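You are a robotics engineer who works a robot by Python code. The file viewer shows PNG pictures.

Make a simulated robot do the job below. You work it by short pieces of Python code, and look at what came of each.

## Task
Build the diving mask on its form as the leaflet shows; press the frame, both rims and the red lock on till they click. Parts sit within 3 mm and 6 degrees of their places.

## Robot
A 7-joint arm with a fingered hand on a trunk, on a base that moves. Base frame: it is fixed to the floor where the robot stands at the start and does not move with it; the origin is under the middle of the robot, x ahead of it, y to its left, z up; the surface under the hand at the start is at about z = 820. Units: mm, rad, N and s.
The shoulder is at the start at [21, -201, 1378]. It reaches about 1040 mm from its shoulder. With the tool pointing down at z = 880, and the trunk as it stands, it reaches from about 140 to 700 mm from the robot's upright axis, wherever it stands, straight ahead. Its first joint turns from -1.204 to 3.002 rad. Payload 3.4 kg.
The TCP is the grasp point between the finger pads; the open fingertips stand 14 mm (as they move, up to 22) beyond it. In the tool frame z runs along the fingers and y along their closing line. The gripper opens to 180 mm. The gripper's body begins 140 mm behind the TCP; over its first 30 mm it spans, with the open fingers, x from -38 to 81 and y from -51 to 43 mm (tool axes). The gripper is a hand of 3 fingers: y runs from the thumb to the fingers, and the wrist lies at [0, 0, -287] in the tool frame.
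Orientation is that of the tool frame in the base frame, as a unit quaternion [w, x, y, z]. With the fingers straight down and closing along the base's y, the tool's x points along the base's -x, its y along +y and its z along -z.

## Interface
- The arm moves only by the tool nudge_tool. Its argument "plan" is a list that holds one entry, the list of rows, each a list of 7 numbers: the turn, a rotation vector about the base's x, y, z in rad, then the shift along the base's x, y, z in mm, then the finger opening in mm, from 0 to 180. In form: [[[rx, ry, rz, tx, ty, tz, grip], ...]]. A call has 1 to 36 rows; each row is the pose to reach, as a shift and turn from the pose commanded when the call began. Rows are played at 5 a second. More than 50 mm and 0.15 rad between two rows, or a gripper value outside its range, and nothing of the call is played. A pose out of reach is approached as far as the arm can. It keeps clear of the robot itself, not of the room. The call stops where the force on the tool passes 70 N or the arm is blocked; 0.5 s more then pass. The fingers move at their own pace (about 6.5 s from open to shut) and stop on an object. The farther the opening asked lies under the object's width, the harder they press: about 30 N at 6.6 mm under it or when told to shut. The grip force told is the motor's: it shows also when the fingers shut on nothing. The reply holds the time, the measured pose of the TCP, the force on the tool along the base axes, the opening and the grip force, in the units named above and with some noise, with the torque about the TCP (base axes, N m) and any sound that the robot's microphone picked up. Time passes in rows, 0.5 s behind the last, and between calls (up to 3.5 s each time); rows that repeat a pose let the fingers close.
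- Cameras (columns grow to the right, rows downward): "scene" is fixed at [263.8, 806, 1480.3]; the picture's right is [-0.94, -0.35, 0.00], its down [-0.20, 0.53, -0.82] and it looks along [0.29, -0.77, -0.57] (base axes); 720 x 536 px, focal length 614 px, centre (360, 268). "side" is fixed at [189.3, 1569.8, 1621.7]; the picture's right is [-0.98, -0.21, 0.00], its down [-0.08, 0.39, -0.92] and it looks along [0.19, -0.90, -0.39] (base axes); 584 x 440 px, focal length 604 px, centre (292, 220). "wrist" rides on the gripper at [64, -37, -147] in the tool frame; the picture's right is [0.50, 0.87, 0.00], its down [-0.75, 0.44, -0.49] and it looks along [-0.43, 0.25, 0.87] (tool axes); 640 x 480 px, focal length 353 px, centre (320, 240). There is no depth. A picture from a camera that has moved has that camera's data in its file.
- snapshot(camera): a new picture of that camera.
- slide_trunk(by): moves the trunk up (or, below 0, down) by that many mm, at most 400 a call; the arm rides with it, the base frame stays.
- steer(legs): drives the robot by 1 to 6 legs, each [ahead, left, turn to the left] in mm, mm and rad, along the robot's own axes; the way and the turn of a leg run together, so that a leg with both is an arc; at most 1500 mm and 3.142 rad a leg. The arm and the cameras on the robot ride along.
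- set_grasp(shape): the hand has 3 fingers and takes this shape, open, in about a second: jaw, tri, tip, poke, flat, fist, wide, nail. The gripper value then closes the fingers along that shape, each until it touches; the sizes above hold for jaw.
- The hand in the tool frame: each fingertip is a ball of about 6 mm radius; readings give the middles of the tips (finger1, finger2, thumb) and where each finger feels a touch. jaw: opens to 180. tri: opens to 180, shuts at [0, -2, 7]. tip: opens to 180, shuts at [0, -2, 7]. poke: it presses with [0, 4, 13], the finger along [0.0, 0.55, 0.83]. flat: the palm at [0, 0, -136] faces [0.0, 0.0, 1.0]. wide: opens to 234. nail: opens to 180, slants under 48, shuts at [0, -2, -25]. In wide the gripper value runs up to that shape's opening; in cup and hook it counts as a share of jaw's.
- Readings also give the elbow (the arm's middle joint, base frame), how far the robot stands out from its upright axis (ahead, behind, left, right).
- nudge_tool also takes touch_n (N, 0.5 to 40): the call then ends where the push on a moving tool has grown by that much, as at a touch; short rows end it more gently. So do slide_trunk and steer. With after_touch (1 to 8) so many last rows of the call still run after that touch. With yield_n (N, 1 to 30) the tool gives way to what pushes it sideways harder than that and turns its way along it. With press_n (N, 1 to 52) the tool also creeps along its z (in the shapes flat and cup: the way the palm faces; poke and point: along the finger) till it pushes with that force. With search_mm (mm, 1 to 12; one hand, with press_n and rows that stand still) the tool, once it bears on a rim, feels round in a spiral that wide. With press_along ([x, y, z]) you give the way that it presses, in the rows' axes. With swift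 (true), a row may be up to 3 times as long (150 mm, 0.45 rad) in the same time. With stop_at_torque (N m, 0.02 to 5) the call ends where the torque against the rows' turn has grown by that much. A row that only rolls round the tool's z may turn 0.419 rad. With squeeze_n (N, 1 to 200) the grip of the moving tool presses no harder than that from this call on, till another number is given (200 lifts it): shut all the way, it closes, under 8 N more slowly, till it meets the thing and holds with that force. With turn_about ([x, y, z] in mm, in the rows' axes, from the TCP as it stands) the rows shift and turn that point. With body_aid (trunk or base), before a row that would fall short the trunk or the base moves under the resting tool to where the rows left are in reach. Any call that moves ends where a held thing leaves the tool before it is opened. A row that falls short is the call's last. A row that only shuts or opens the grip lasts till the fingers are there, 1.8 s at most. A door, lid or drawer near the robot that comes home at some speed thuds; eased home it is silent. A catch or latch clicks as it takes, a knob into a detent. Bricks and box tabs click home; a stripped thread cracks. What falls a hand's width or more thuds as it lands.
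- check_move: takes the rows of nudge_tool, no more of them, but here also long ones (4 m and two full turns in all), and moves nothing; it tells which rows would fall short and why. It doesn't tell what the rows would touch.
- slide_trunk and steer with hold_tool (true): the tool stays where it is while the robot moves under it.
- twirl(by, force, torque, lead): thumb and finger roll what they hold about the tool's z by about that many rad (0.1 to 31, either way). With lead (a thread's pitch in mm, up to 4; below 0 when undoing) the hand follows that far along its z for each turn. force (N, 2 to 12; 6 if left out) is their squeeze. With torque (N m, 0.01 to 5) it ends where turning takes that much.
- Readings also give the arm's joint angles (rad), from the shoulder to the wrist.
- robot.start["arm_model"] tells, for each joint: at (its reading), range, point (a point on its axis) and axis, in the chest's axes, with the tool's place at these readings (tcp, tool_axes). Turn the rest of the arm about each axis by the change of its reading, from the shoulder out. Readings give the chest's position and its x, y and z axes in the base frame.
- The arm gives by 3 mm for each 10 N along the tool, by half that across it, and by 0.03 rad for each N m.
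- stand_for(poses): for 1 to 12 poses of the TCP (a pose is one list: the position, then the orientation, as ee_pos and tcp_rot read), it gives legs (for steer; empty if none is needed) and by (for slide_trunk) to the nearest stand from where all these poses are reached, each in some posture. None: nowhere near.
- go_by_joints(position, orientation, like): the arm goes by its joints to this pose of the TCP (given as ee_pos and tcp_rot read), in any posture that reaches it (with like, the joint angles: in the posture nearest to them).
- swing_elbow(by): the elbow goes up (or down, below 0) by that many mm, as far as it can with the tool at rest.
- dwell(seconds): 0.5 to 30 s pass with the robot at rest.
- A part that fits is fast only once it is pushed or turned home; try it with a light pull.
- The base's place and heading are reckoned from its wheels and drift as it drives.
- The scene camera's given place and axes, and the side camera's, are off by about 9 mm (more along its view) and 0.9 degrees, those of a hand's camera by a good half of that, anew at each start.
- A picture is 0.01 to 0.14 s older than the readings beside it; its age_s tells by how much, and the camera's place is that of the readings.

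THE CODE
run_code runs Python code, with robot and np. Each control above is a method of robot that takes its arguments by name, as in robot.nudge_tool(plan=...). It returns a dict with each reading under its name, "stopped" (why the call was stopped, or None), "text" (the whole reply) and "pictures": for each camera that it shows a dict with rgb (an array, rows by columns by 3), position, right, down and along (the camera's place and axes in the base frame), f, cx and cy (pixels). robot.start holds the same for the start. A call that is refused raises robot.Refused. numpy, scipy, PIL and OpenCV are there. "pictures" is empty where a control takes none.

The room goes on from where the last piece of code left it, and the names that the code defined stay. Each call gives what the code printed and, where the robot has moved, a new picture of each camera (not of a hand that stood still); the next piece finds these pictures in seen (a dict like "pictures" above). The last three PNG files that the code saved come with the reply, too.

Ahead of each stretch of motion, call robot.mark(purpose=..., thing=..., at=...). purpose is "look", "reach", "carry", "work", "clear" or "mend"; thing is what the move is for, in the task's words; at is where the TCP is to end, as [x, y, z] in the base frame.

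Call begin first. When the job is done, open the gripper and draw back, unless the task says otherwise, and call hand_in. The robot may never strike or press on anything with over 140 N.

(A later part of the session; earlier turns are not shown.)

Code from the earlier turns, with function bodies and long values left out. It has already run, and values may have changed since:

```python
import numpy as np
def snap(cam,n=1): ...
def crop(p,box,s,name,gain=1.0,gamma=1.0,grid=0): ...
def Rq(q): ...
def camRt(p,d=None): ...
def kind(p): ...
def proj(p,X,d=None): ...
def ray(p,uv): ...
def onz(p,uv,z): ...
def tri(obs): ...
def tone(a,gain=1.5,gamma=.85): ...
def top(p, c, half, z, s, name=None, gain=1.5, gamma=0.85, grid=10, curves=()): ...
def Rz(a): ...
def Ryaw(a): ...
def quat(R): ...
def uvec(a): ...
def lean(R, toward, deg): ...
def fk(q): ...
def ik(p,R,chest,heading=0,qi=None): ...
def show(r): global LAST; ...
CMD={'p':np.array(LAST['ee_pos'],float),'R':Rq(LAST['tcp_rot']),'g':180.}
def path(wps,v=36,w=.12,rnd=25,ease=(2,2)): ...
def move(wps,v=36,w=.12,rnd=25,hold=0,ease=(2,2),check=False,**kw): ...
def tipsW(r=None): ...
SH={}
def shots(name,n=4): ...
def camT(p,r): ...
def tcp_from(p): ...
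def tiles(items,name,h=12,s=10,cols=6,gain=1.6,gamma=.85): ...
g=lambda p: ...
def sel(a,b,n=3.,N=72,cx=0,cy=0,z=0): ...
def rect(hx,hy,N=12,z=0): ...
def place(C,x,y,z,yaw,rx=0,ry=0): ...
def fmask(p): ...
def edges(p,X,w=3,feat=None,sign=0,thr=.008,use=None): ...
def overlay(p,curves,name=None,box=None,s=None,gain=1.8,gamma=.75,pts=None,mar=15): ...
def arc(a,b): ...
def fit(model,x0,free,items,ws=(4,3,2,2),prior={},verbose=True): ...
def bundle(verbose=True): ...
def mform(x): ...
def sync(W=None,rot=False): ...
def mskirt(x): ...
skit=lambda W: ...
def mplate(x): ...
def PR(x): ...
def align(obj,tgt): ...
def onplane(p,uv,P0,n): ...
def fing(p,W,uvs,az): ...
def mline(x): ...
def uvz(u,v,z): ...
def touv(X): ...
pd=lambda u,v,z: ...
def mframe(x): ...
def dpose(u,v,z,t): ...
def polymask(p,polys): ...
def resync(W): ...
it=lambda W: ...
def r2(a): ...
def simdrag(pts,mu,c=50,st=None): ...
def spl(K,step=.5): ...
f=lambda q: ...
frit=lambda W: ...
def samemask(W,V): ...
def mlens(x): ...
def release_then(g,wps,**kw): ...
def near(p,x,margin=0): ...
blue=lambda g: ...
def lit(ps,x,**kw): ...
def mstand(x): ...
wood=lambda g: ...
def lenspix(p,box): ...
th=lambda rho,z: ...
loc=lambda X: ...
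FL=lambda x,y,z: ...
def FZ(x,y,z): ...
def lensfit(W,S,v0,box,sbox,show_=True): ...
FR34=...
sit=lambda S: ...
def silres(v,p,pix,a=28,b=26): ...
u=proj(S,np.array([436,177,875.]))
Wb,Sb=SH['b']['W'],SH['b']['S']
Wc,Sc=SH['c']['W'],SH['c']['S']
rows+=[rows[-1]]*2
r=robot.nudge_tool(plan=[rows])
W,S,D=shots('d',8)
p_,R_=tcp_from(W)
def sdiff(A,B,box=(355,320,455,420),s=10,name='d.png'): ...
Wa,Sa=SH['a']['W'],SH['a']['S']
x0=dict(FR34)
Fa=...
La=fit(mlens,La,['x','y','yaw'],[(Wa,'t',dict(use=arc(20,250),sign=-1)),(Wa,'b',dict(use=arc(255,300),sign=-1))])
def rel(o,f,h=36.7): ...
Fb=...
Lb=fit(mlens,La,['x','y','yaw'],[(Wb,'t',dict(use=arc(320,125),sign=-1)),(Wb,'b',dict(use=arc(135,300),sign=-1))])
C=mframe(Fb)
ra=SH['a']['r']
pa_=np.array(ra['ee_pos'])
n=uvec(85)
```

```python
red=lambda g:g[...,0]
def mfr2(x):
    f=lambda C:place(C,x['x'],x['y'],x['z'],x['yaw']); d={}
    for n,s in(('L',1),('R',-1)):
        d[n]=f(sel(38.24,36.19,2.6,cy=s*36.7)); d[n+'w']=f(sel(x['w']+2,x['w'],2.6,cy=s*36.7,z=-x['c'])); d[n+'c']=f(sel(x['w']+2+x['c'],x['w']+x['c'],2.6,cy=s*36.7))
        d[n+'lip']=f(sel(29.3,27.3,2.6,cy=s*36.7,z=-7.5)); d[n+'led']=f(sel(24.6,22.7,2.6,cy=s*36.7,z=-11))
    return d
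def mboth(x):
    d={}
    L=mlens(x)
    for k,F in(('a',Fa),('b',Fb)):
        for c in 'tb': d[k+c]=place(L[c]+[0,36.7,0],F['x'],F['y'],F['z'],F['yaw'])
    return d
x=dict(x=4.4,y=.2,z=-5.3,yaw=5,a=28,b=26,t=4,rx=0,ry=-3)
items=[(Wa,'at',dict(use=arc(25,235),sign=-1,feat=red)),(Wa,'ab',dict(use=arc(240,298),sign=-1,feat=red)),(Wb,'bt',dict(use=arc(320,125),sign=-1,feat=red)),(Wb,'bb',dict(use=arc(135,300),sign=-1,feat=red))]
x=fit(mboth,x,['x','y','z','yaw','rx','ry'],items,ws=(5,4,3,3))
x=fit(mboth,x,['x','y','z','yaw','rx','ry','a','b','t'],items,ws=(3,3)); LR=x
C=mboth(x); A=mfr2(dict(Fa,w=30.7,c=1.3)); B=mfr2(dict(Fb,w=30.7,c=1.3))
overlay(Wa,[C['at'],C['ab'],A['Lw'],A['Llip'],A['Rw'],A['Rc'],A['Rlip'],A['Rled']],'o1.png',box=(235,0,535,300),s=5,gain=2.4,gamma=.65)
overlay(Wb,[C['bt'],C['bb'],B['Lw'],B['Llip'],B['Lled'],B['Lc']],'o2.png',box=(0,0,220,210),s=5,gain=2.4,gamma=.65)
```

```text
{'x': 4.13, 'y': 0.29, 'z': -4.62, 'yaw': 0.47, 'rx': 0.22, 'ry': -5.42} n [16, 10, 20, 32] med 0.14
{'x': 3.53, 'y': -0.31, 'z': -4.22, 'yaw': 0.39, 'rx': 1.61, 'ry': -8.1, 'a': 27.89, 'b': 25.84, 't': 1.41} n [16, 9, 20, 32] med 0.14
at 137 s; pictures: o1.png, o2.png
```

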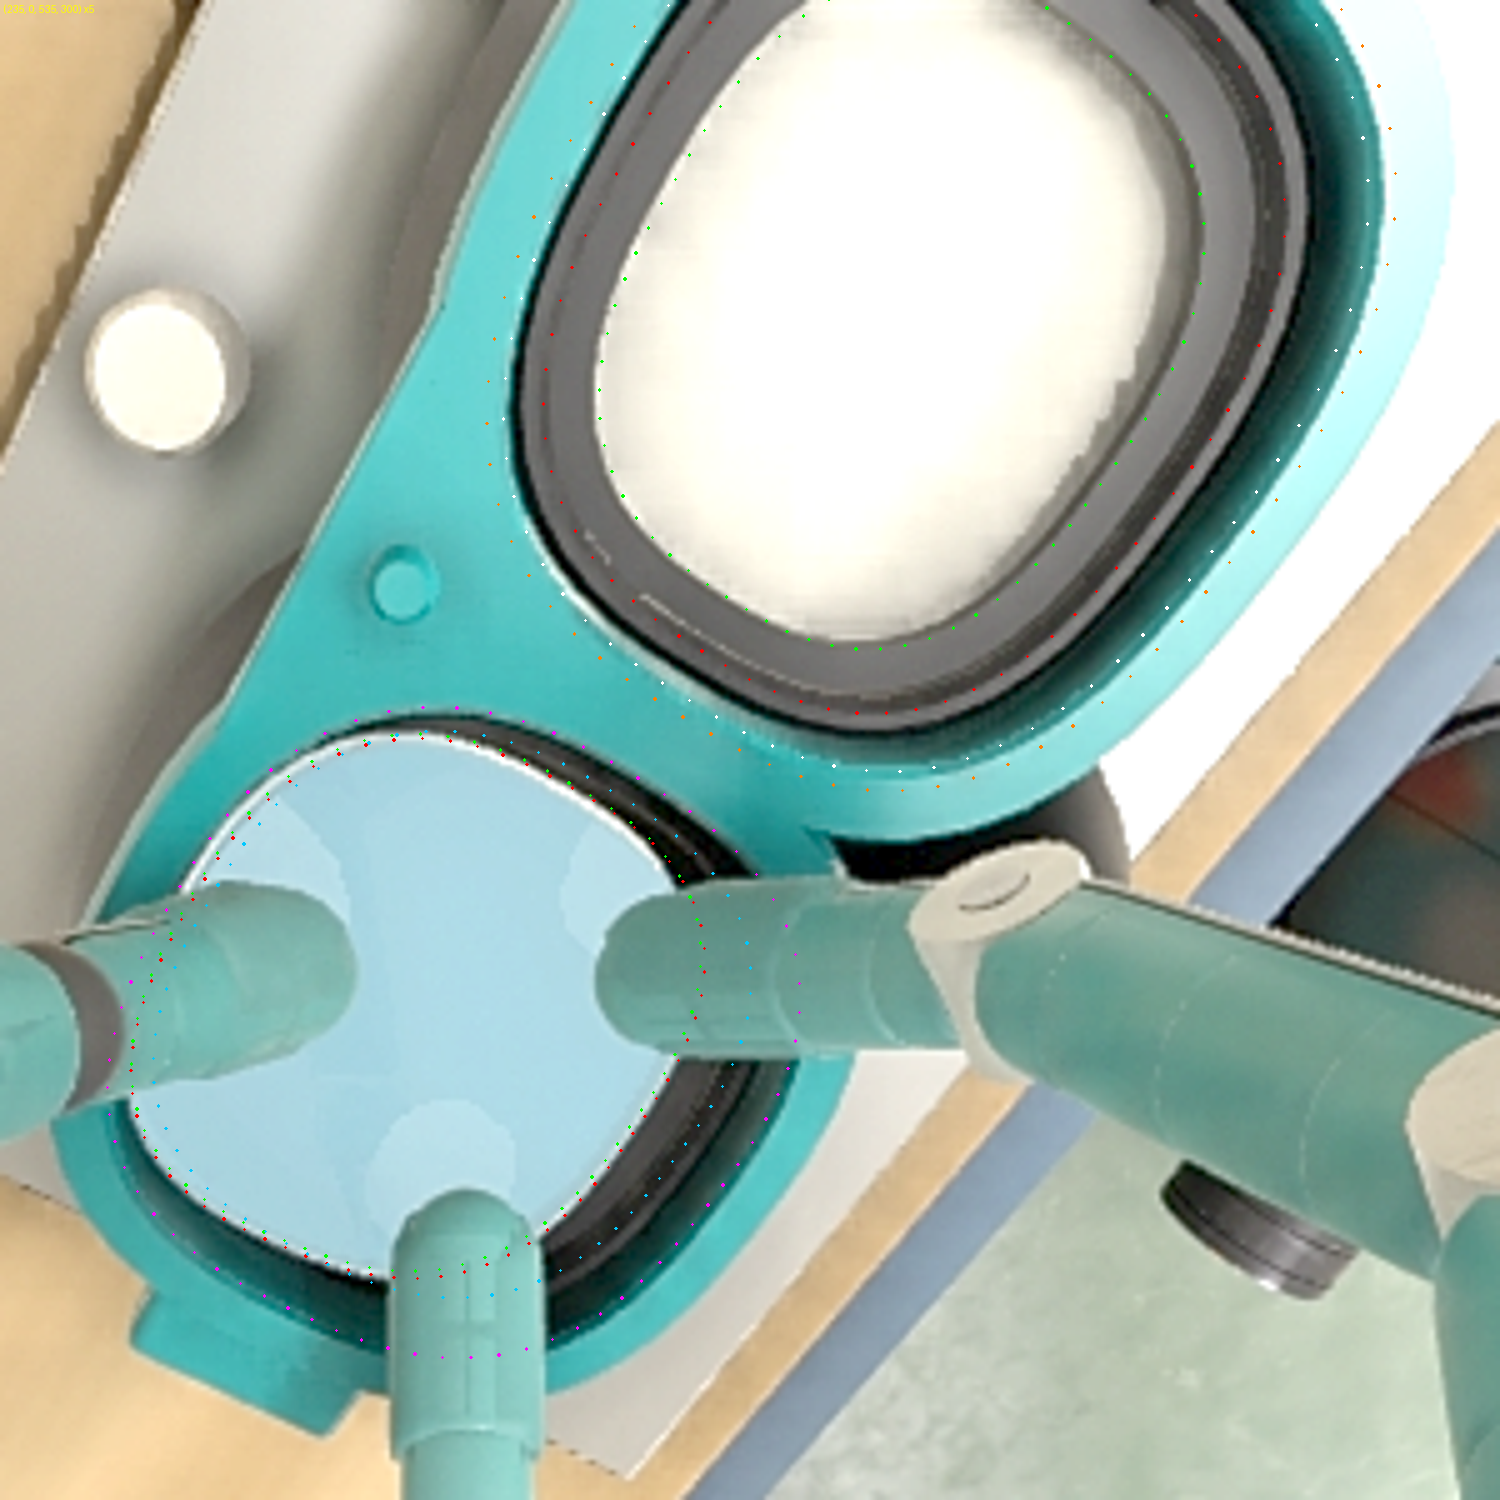

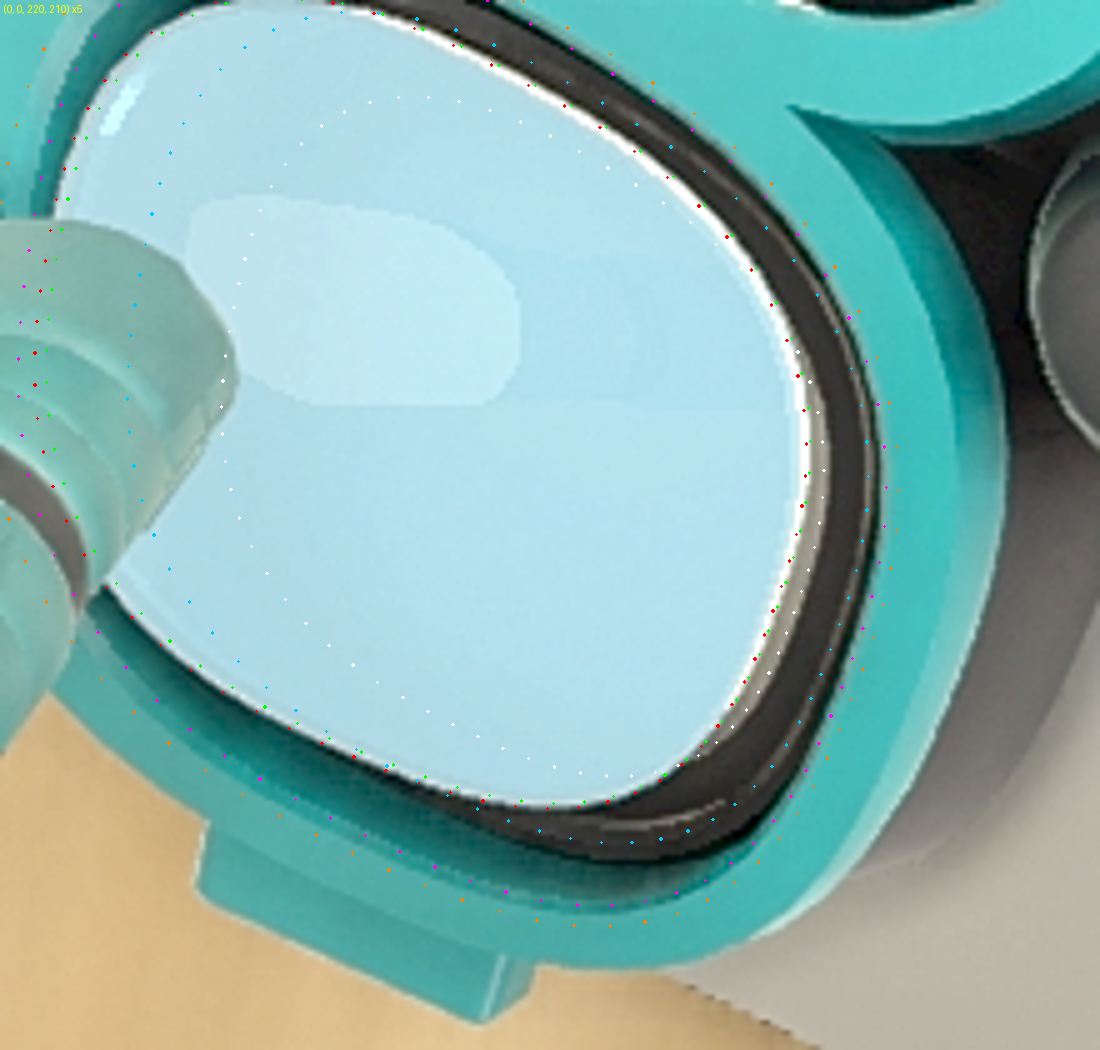

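```python
Wd,Sd=SH['d']['W'],SH['d']['S']
polymask(Wd,[[(0,38),(30,40),(52,65),(50,90),(20,140),(0,160)]])
Fd=fit(mframe,dict(Fb,x=Fb['x']+.5,y=Fb['y']-1,yaw=-6.2),['x','y'],[(Wd,'Li',dict(use=arc(70,130))),(Wd,'L',dict(use=arc(115,230)))],ws=(6,4,3,2))
C=mframe(Fd); overlay(Wd,[C['Li'],C['L'],C['R']],'o2.png',box=(0,0,240,220),s=5,gain=2.2)
for W_,F_ in((Wb,Fb),(Wd,Fd)):
    p_,R_=tcp_from(W_); t_=p_+R_@np.array([-.3,-124.4,-9]); print(rel(dict(x=t_[0],y=t_[1],z=t_[2],yaw=0),F_))
pb_=tcp_from(Wb)[0]
for q in [(447,340),(367,470),(300,560)]:
    uv=np.array([int(u[0])-70+q[0]/6,int(u[1])-90+q[1]/6]); X=onplane(Sb,uv,pb_,uvec(85)); print(q,((X-pb_)@uvec(-5)).round(1),(pb_[2]-X[2]).round(1))
sit_=lambda S:[(S,'Li',dict(use=arc(20,200))),(S,'L',dict(use=arc(340,40)|arc(190,230))),(S,'R',dict(use=arc(190,250)|arc(290,330))),(S,'Ri',dict(use=arc(110,190)))]
Gb=fit(mframe,dict(FR34,x=435,y=179.3),['x','y','yaw'],sit_(Sb),ws=(2,2,1.5));Gd=fit(mframe,Gb,['x','y','yaw'],sit_(Sd),ws=(2,2,1.5))
```

```text
{'x': 435.45, 'y': 177.42} n [12, 24] med 0.17
(array([17.42,  0.75,  8.47]), 5.4)
(array([12.66, -0.49, -1.89]), 6.2)
(447, 340) 89.5 -88.4
(367, 470) 107.0 -44.3
(300, 560) 122.9 -10.6
{'x': 434.88, 'y': 179.05, 'yaw': -5.3} n [34, 18, 19, 15] med 0.22
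{'x': 435.74, 'y': 179.3, 'yaw': -6.03} n [30, 18, 19, 15] med 0.2
at 137 s; pictures: o2.png
```

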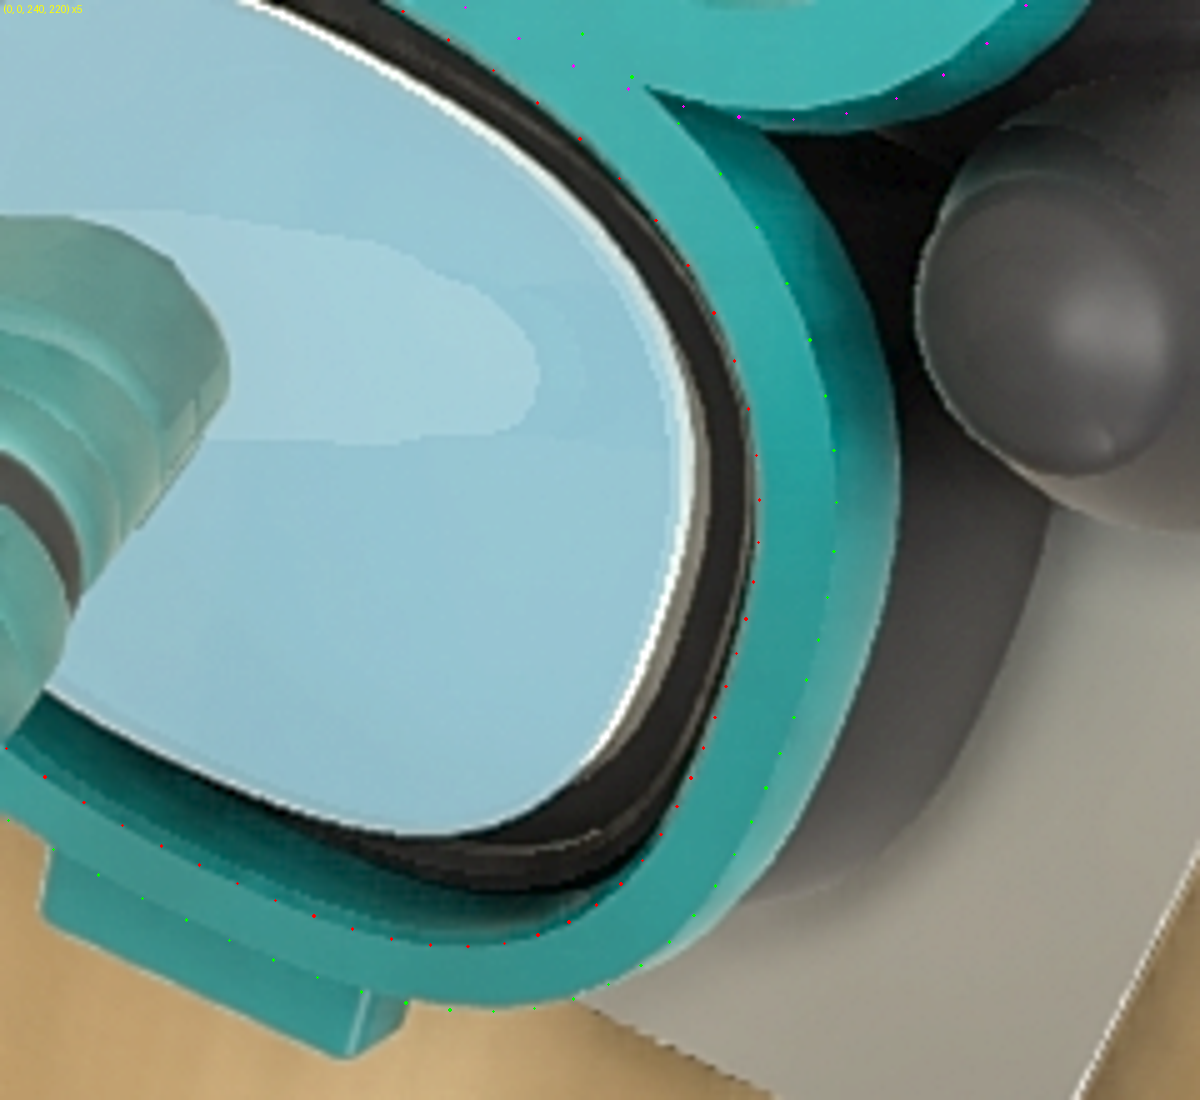

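```python
e_=uvec(-6)
robot.mark(purpose='mend',thing='left lens',at=(CMD['p']+11.5*e_).round(1).tolist())
rw=lambda s,z,g=234:[0,0,0,*(s*e_[:2]),z,g]
rows=[rw(0.3,4),rw(1,8),rw(6.5,9),rw(11,8),rw(11.5,5),rw(11.5,2),rw(11.3,0),rw(11.3,0)]
r=robot.nudge_tool(plan=[rows]); show(r); CMD['p']=np.array(r['ee_pos'],float)
print(tipsW())
W,S,D=shots('e',8)
p_,R_=tcp_from(W); print(p_, p_+R_@np.array([-.3,-124.4,-9]))
crop(S,(int(u[0])-70,int(u[1])-90,int(u[0])+110,int(u[1])+60),6,'s.png',1.5,.8)
crop(W,(0,0,300,240),4,'w.png',1.8,.7)
sdiff(Sd,S)
```

```text
clock: 139.1
ee_pos: [338.8, 220.9, 871.7]
tcp_rot: [0.007, -0.676, 0.737, -0.004]
wrist_force: [-0.8, 0.0, 7.2]
wrist_torque: [-0.09, -0.73, -0.01]
finger_gap: 233.7
gripper_force: 0.0
shape: wide
fingertips: [[107.4, 62.0, -10.1], [-107.2, 61.9, -10.0], [0.2, -124.5, -10.4]]
touch: [-, -, [0.3, -124.7, -5.2]]
joint angles: [1.194, 0.393, -1.421, 2.047, -1.93, 1.728, 1.682]
joints allow a turn about the tool's z of: [1.396, -4.712]
robot x, y, heading: [8.6, 186.1, 0.006]
[[267.62771358 119.20937823 880.31934394]
 [286.21495566 333.00082423 881.27435738]
 [462.64102698 209.93076334 884.00958499]]
[338.39630798 221.5202906  871.05910949] [462.16191469 210.89030455 882.26306778]
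at 139 s; pictures: scene, wrist, side, s.png, w.png, d.png
```

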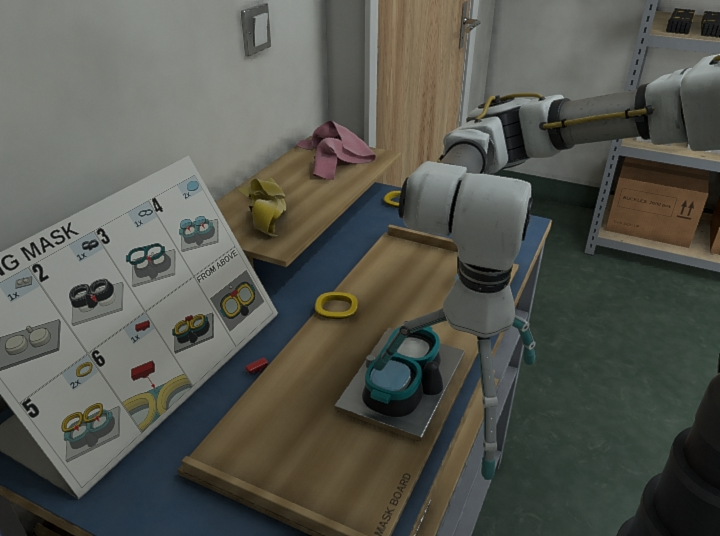

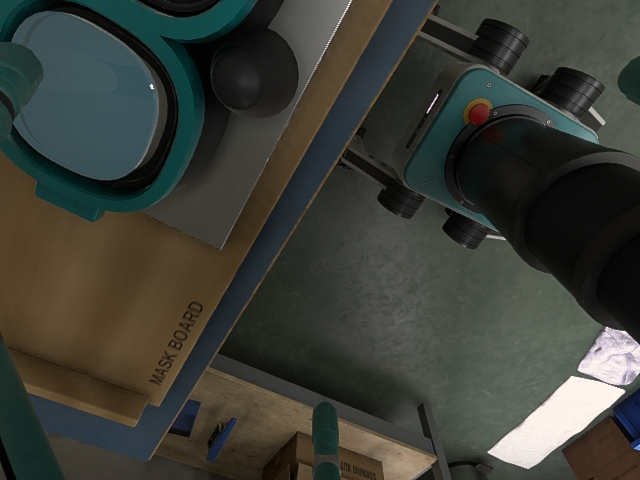

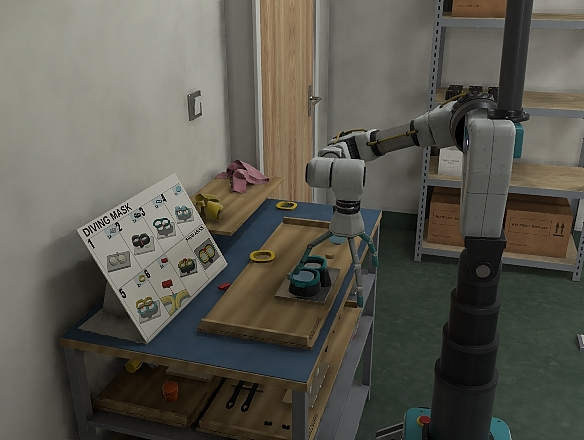

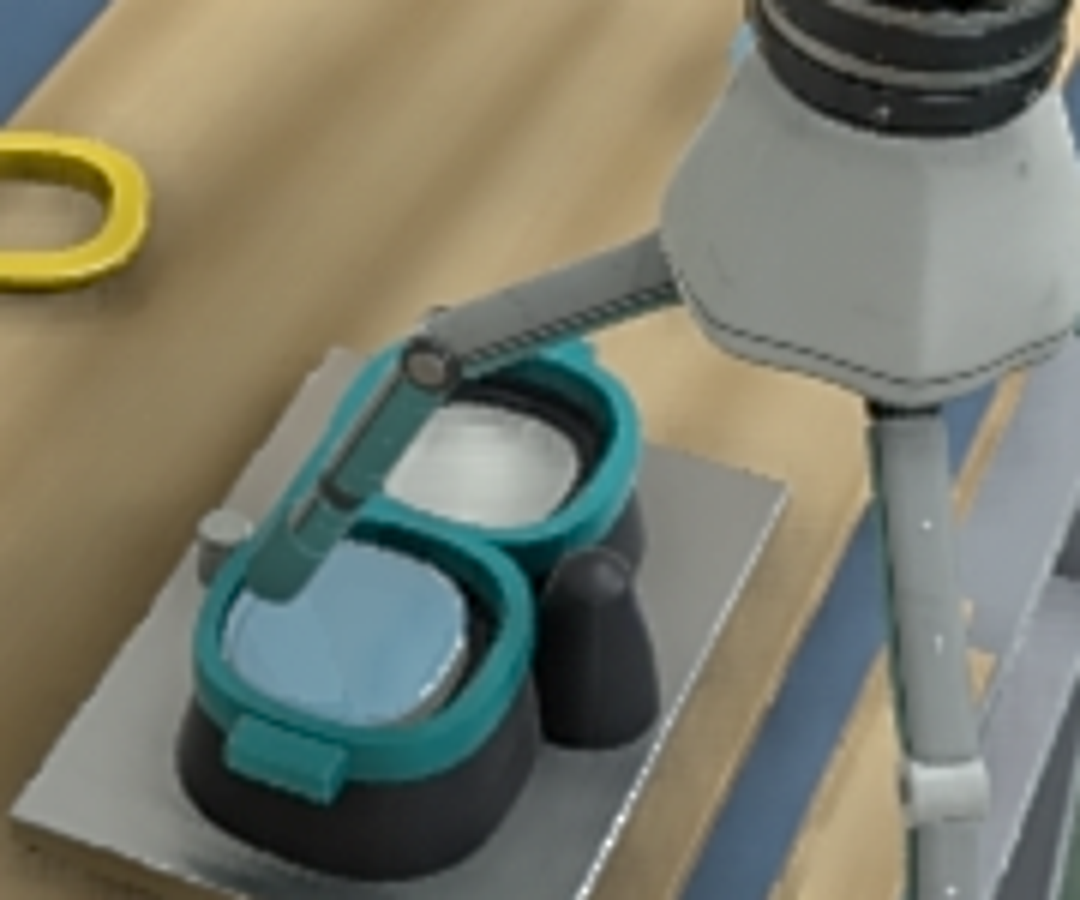

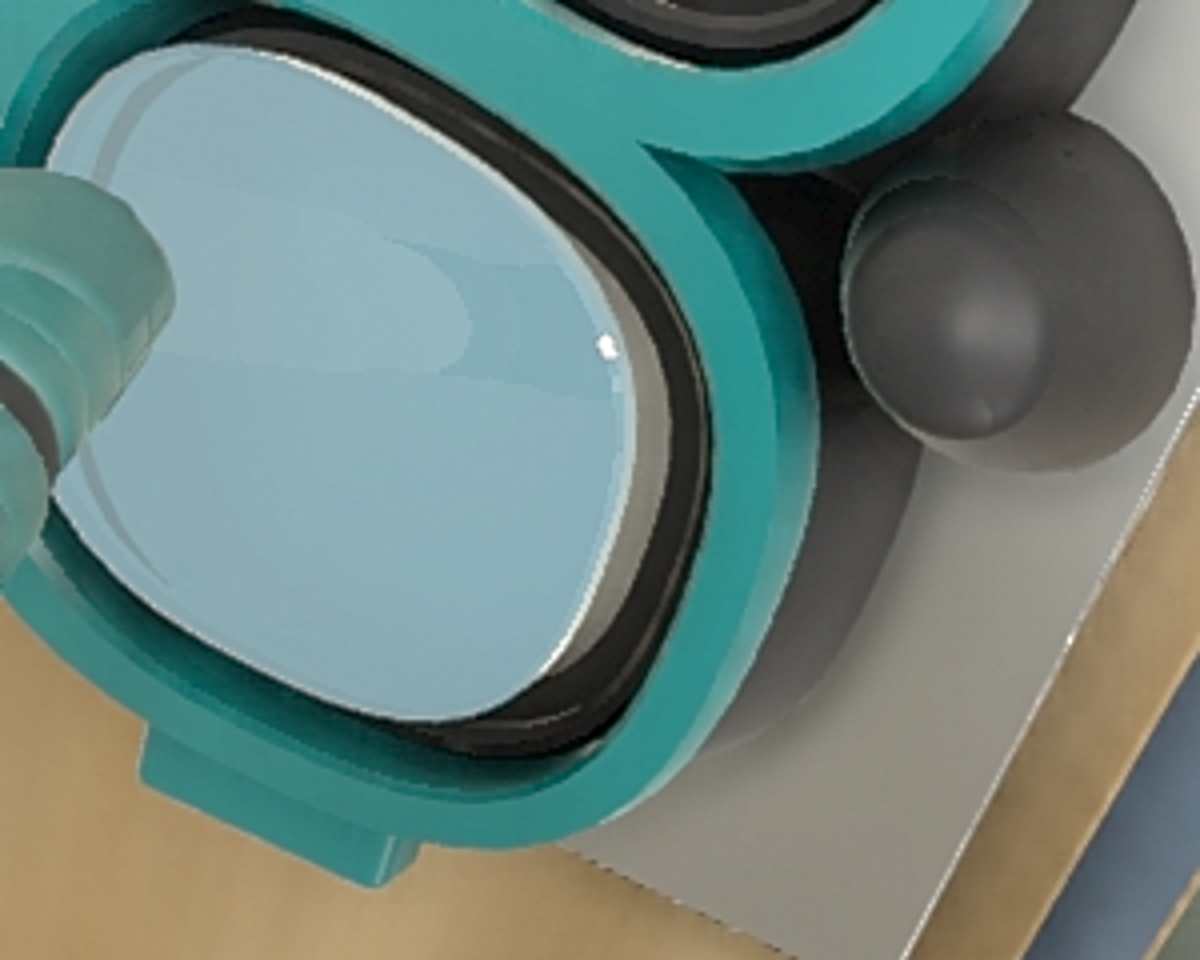

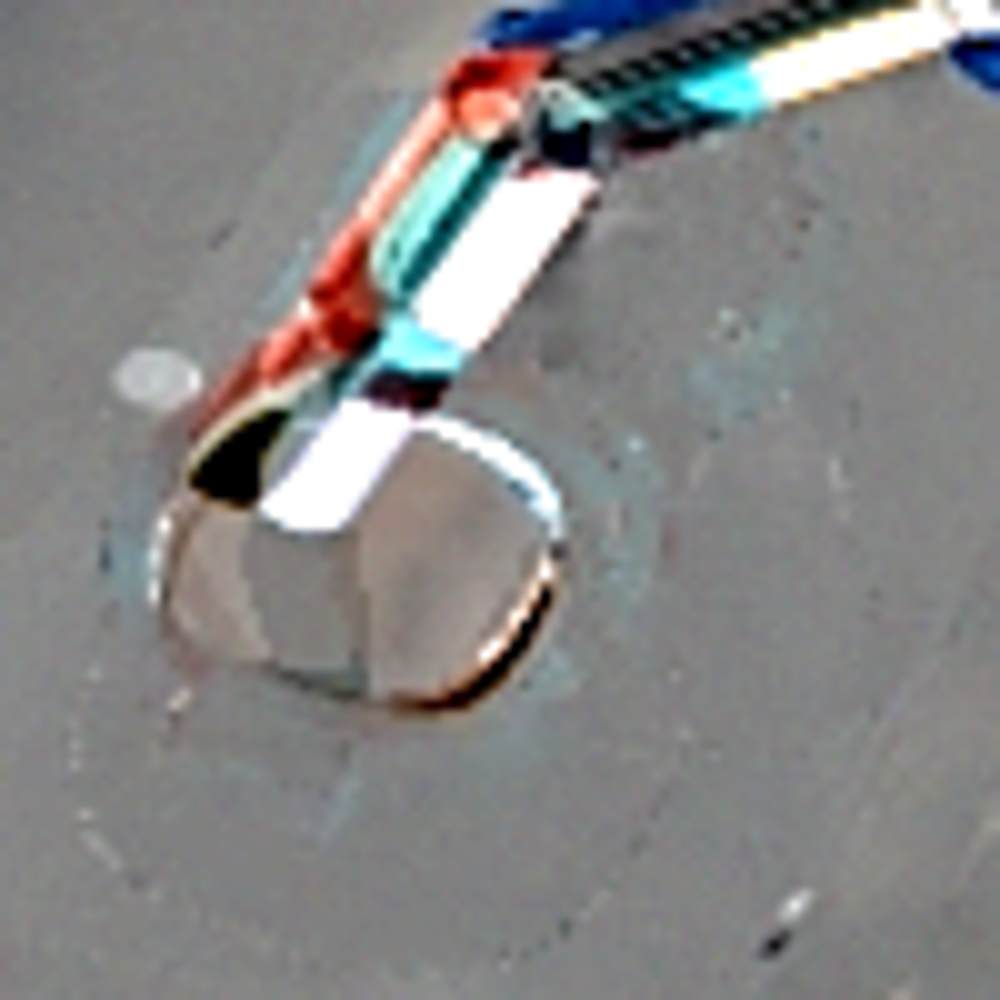

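```python
robot.mark(purpose='mend',thing='left lens',at=(CMD['p']-7*e_).round(1).tolist())
rows=[rw(-7*s,1.0*min(1,3*s)) for s in np.linspace(0,1,9)[1:]]; rows+=rows[-1:]*2
r=robot.nudge_tool(plan=[rows]); show(r); CMD['p']=np.array(r['ee_pos'],float)
print(tipsW())
W,S,D=shots('f',8)
p_,R_=tcp_from(W); print(p_, p_+R_@np.array([-.3,-124.4,-9]))
crop(S,(int(u[0])-70,int(u[1])-90,int(u[0])+110,int(u[1])+60),6,'s.png',1.5,.8)
crop(W,(0,0,300,240),4,'w.png',1.8,.7)
sdiff(SH['e']['S'],S)
```

```text
clock: 141.6
ee_pos: [332.4, 220.8, 872.3]
tcp_rot: [0.007, -0.676, 0.737, -0.004]
wrist_force: [2.9, 0.6, 4.4]
mean force: [1.81, -0.15, 3.73]
wrist_torque: [-0.04, -0.52, 0.01]
finger_gap: 233.7
gripper_force: 0.1
shape: wide
fingertips: [[107.4, 62.0, -10.1], [-107.2, 61.9, -10.0], [0.4, -125.6, -10.1]]
touch: [-, -, [0.1, -125.1, -6.1]]
joint angles: [1.19, 0.389, -1.422, 2.061, -1.932, 1.733, 1.7]
joints allow a turn about the tool's z of: [1.396, -4.712]
robot x, y, heading: [8.6, 186.1, 0.006]
[[261.22771358 119.10937823 880.91934394]
 [279.81495566 332.90082423 881.87435738]
 [457.3242901  209.53775067 884.32553464]]
[332.22811565 221.30145992 872.16371487] [455.99621863 210.61448594 883.28558346]
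at 142 s; pictures: scene, wrist, side, s.png, w.png, d.png
```

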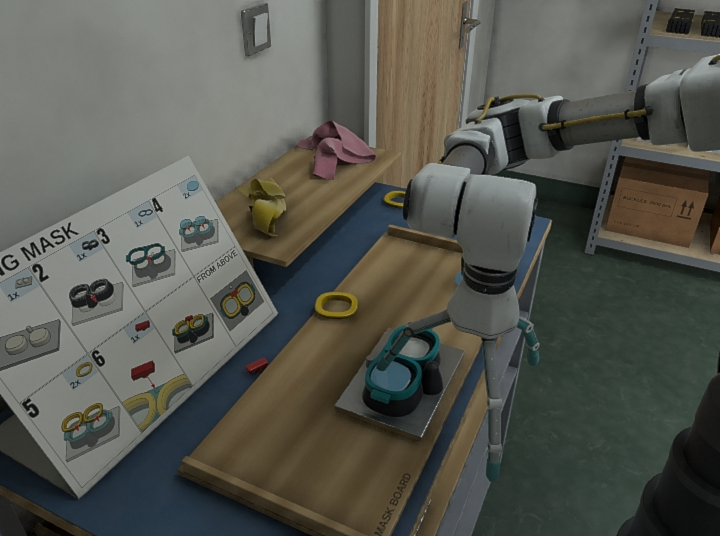

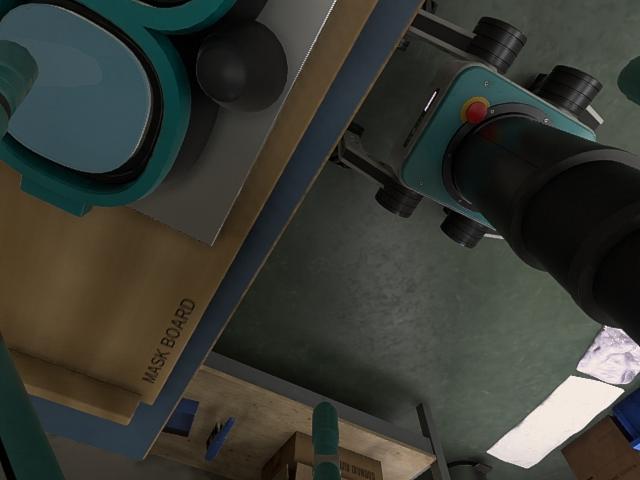

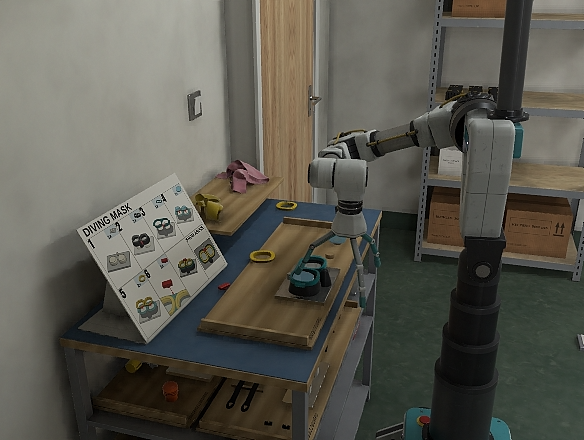

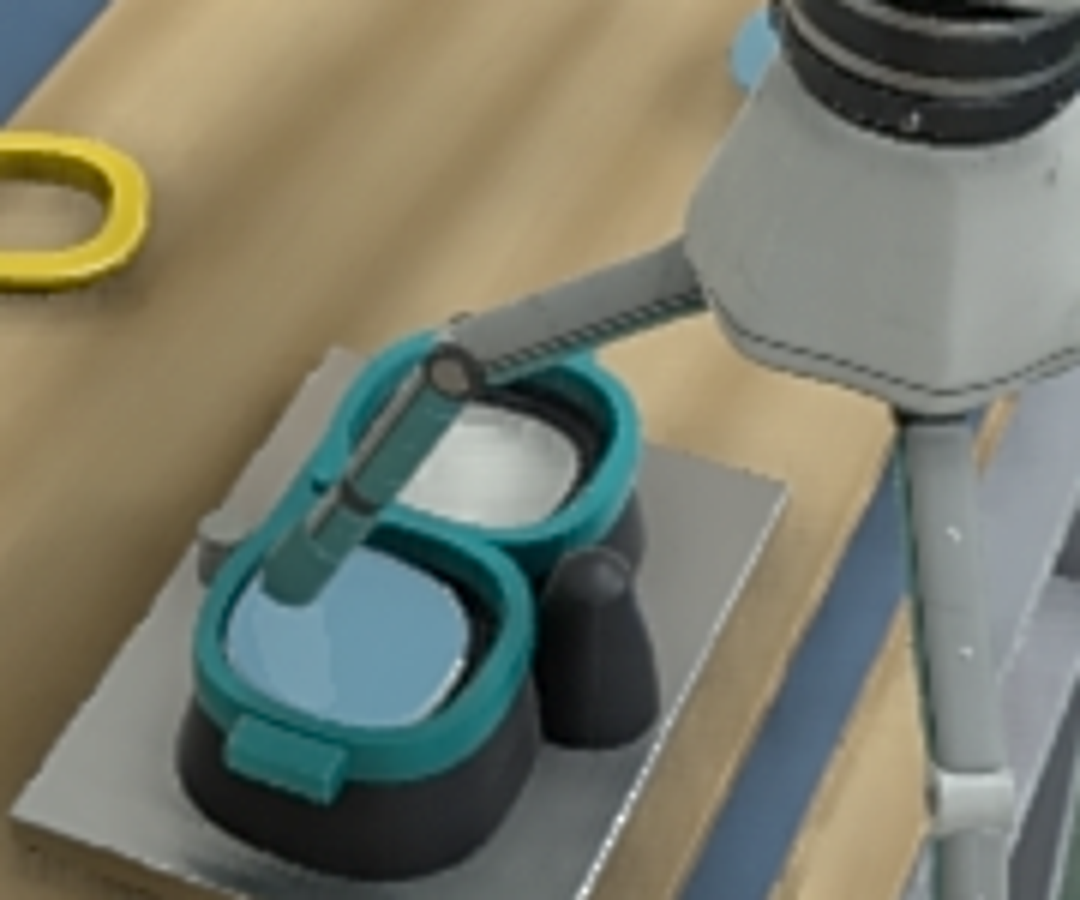

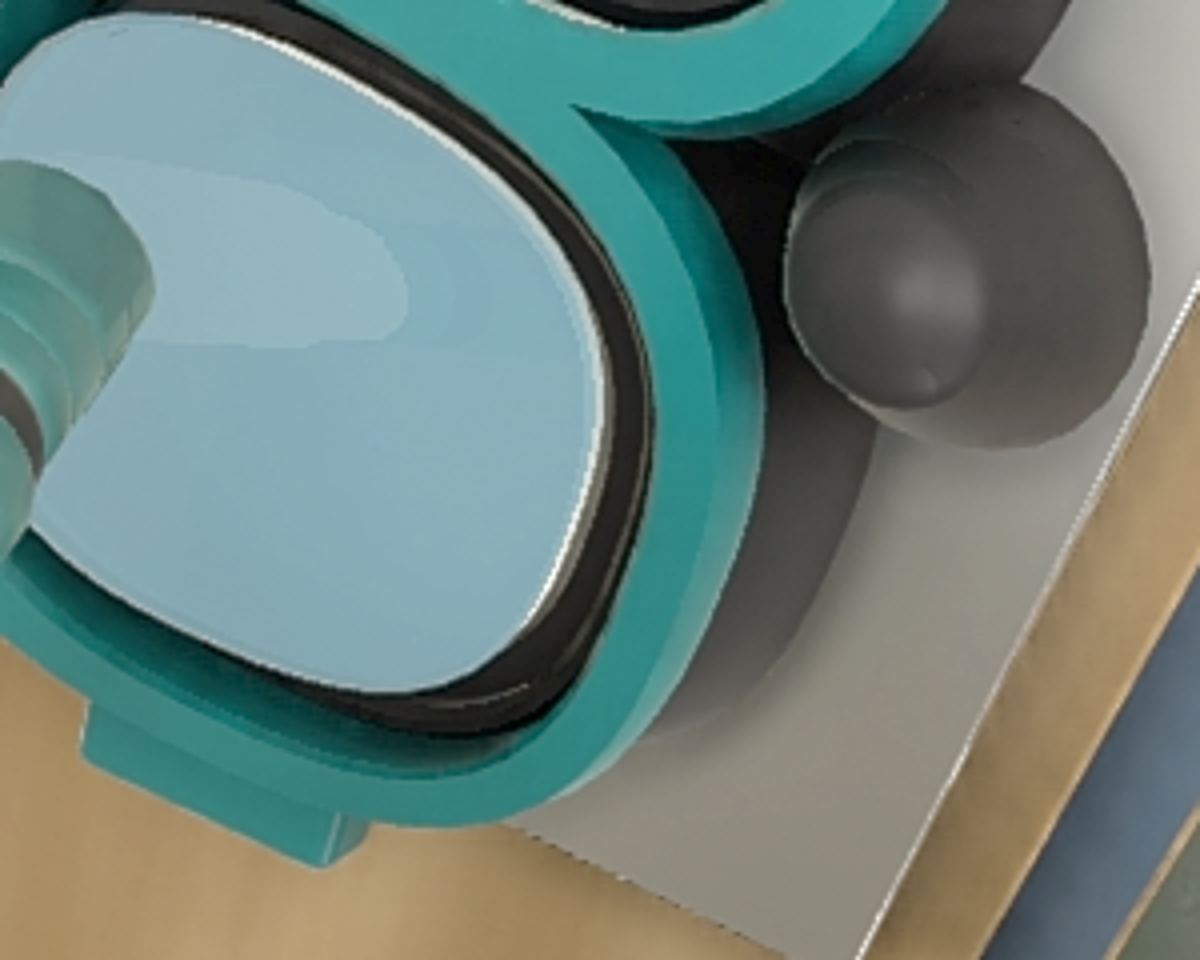

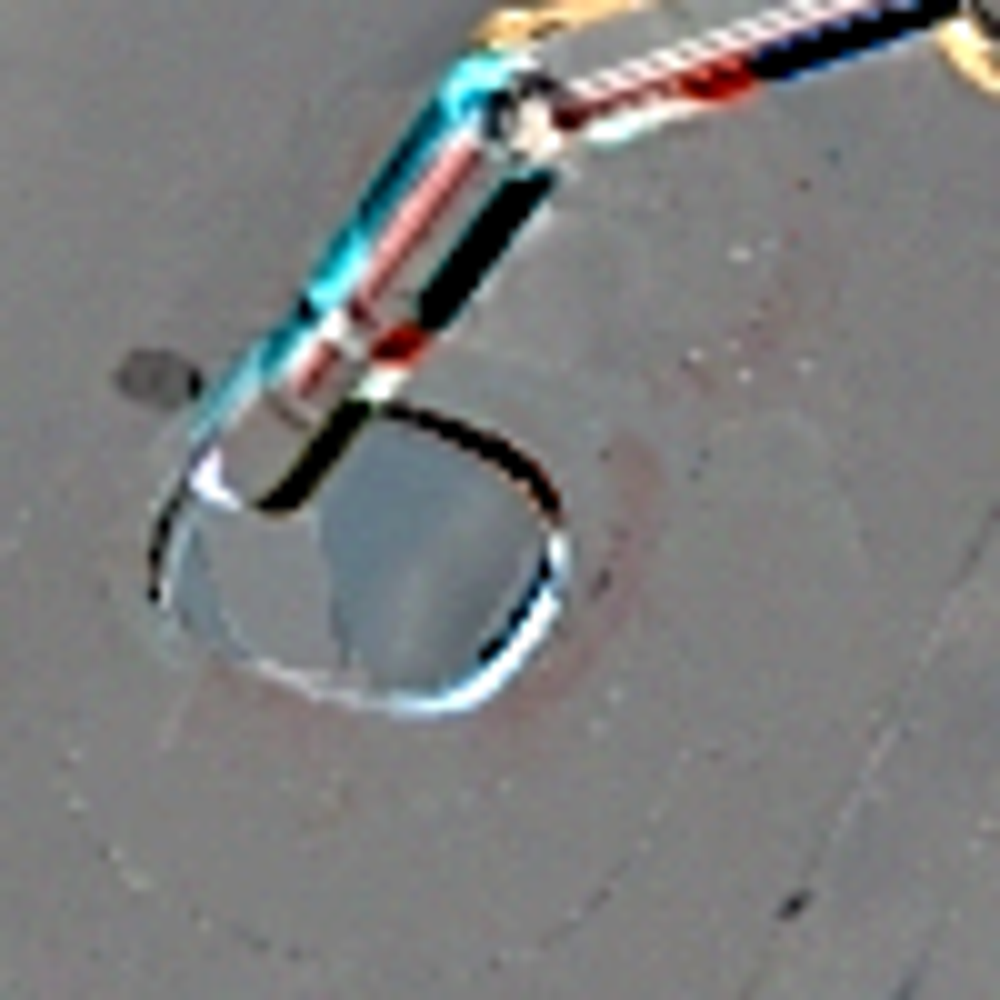

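```python
Wf,Sf=SH['f']['W'],SH['f']['S']; We=SH['e']['W']
sdiff(Sd,Sf)
def lfit(Wx,x0,free=('x','y','yaw','ry'),name=None,prior={}):
    polymask(Wx,[[(0,35),(30,38),(50,65),(48,90),(20,140),(0,160)]])
    F=fit(mframe,dict(Fd),['x','y','z'],[(Wx,'Li',dict(use=arc(55,130))),(Wx,'Li',dict(use=arc(150,290))),(Wx,'L',dict(use=arc(115,230)|arc(50,65)))],ws=(6,4,3,2))
    m=lambda x:{c:place(mlens(x)[c]+[0,36.7,0],F['x'],F['y'],F['z'],F['yaw']) for c in 'tb'}
    x=fit(m,x0,list(free),[(Wx,'t',dict(use=arc(320,125),sign=-1,feat=blue_)),(Wx,'b',dict(use=arc(135,300),sign=-1,feat=blue_))],ws=(5,3,2,2),prior=prior)
    if name: overlay(Wx,[m(x)['t'],m(x)['b'],mframe(F)['Li']],name,box=(0,0,240,220),s=5,gain=2.2)
    return x,F
blue_=lambda g:g[...,2]
x0=dict(x=4.1,y=.3,z=-4.6,yaw=.4,a=28,b=26,t=4,rx=0,ry=-5.4)
for k in 'bdf': print(k); lfit(SH[k]['W'],x0,free=('x','y','yaw'),name='o1.png')
print('e'); lfit(We,dict(x0,z=-3.3,ry=0),free=('x','y','yaw','ry'),name='o2.png')
```

```text
b
{'x': 435.94, 'y': 177.59, 'z': 885.34} n [15, 25, 25] med 0.38
{'x': 3.8, 'y': 0.53, 'yaw': 0.28} n [20, 32] med 0.27
d
{'x': 435.55, 'y': 177.4, 'z': 884.56} n [12, 24, 24] med 0.34
{'x': 3.71, 'y': 0.5, 'yaw': -0.11} n [10, 30] med 0.19
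f
{'x': 435.09, 'y': 176.62, 'z': 885.02} n [14, 25, 25] med 0.29
{'x': 3.48, 'y': 0.5, 'yaw': 0.2} n [13, 34] med 0.21
e
{'x': 435.88, 'y': 177.37, 'z': 883.34} n [13, 29, 26] med 0.36
{'x': 4.59, 'y': 0.59, 'yaw': 0.45, 'ry': 1.9} n [18, 34] med 0.2
at 142 s; pictures: d.png, o1.png, o2.png
```

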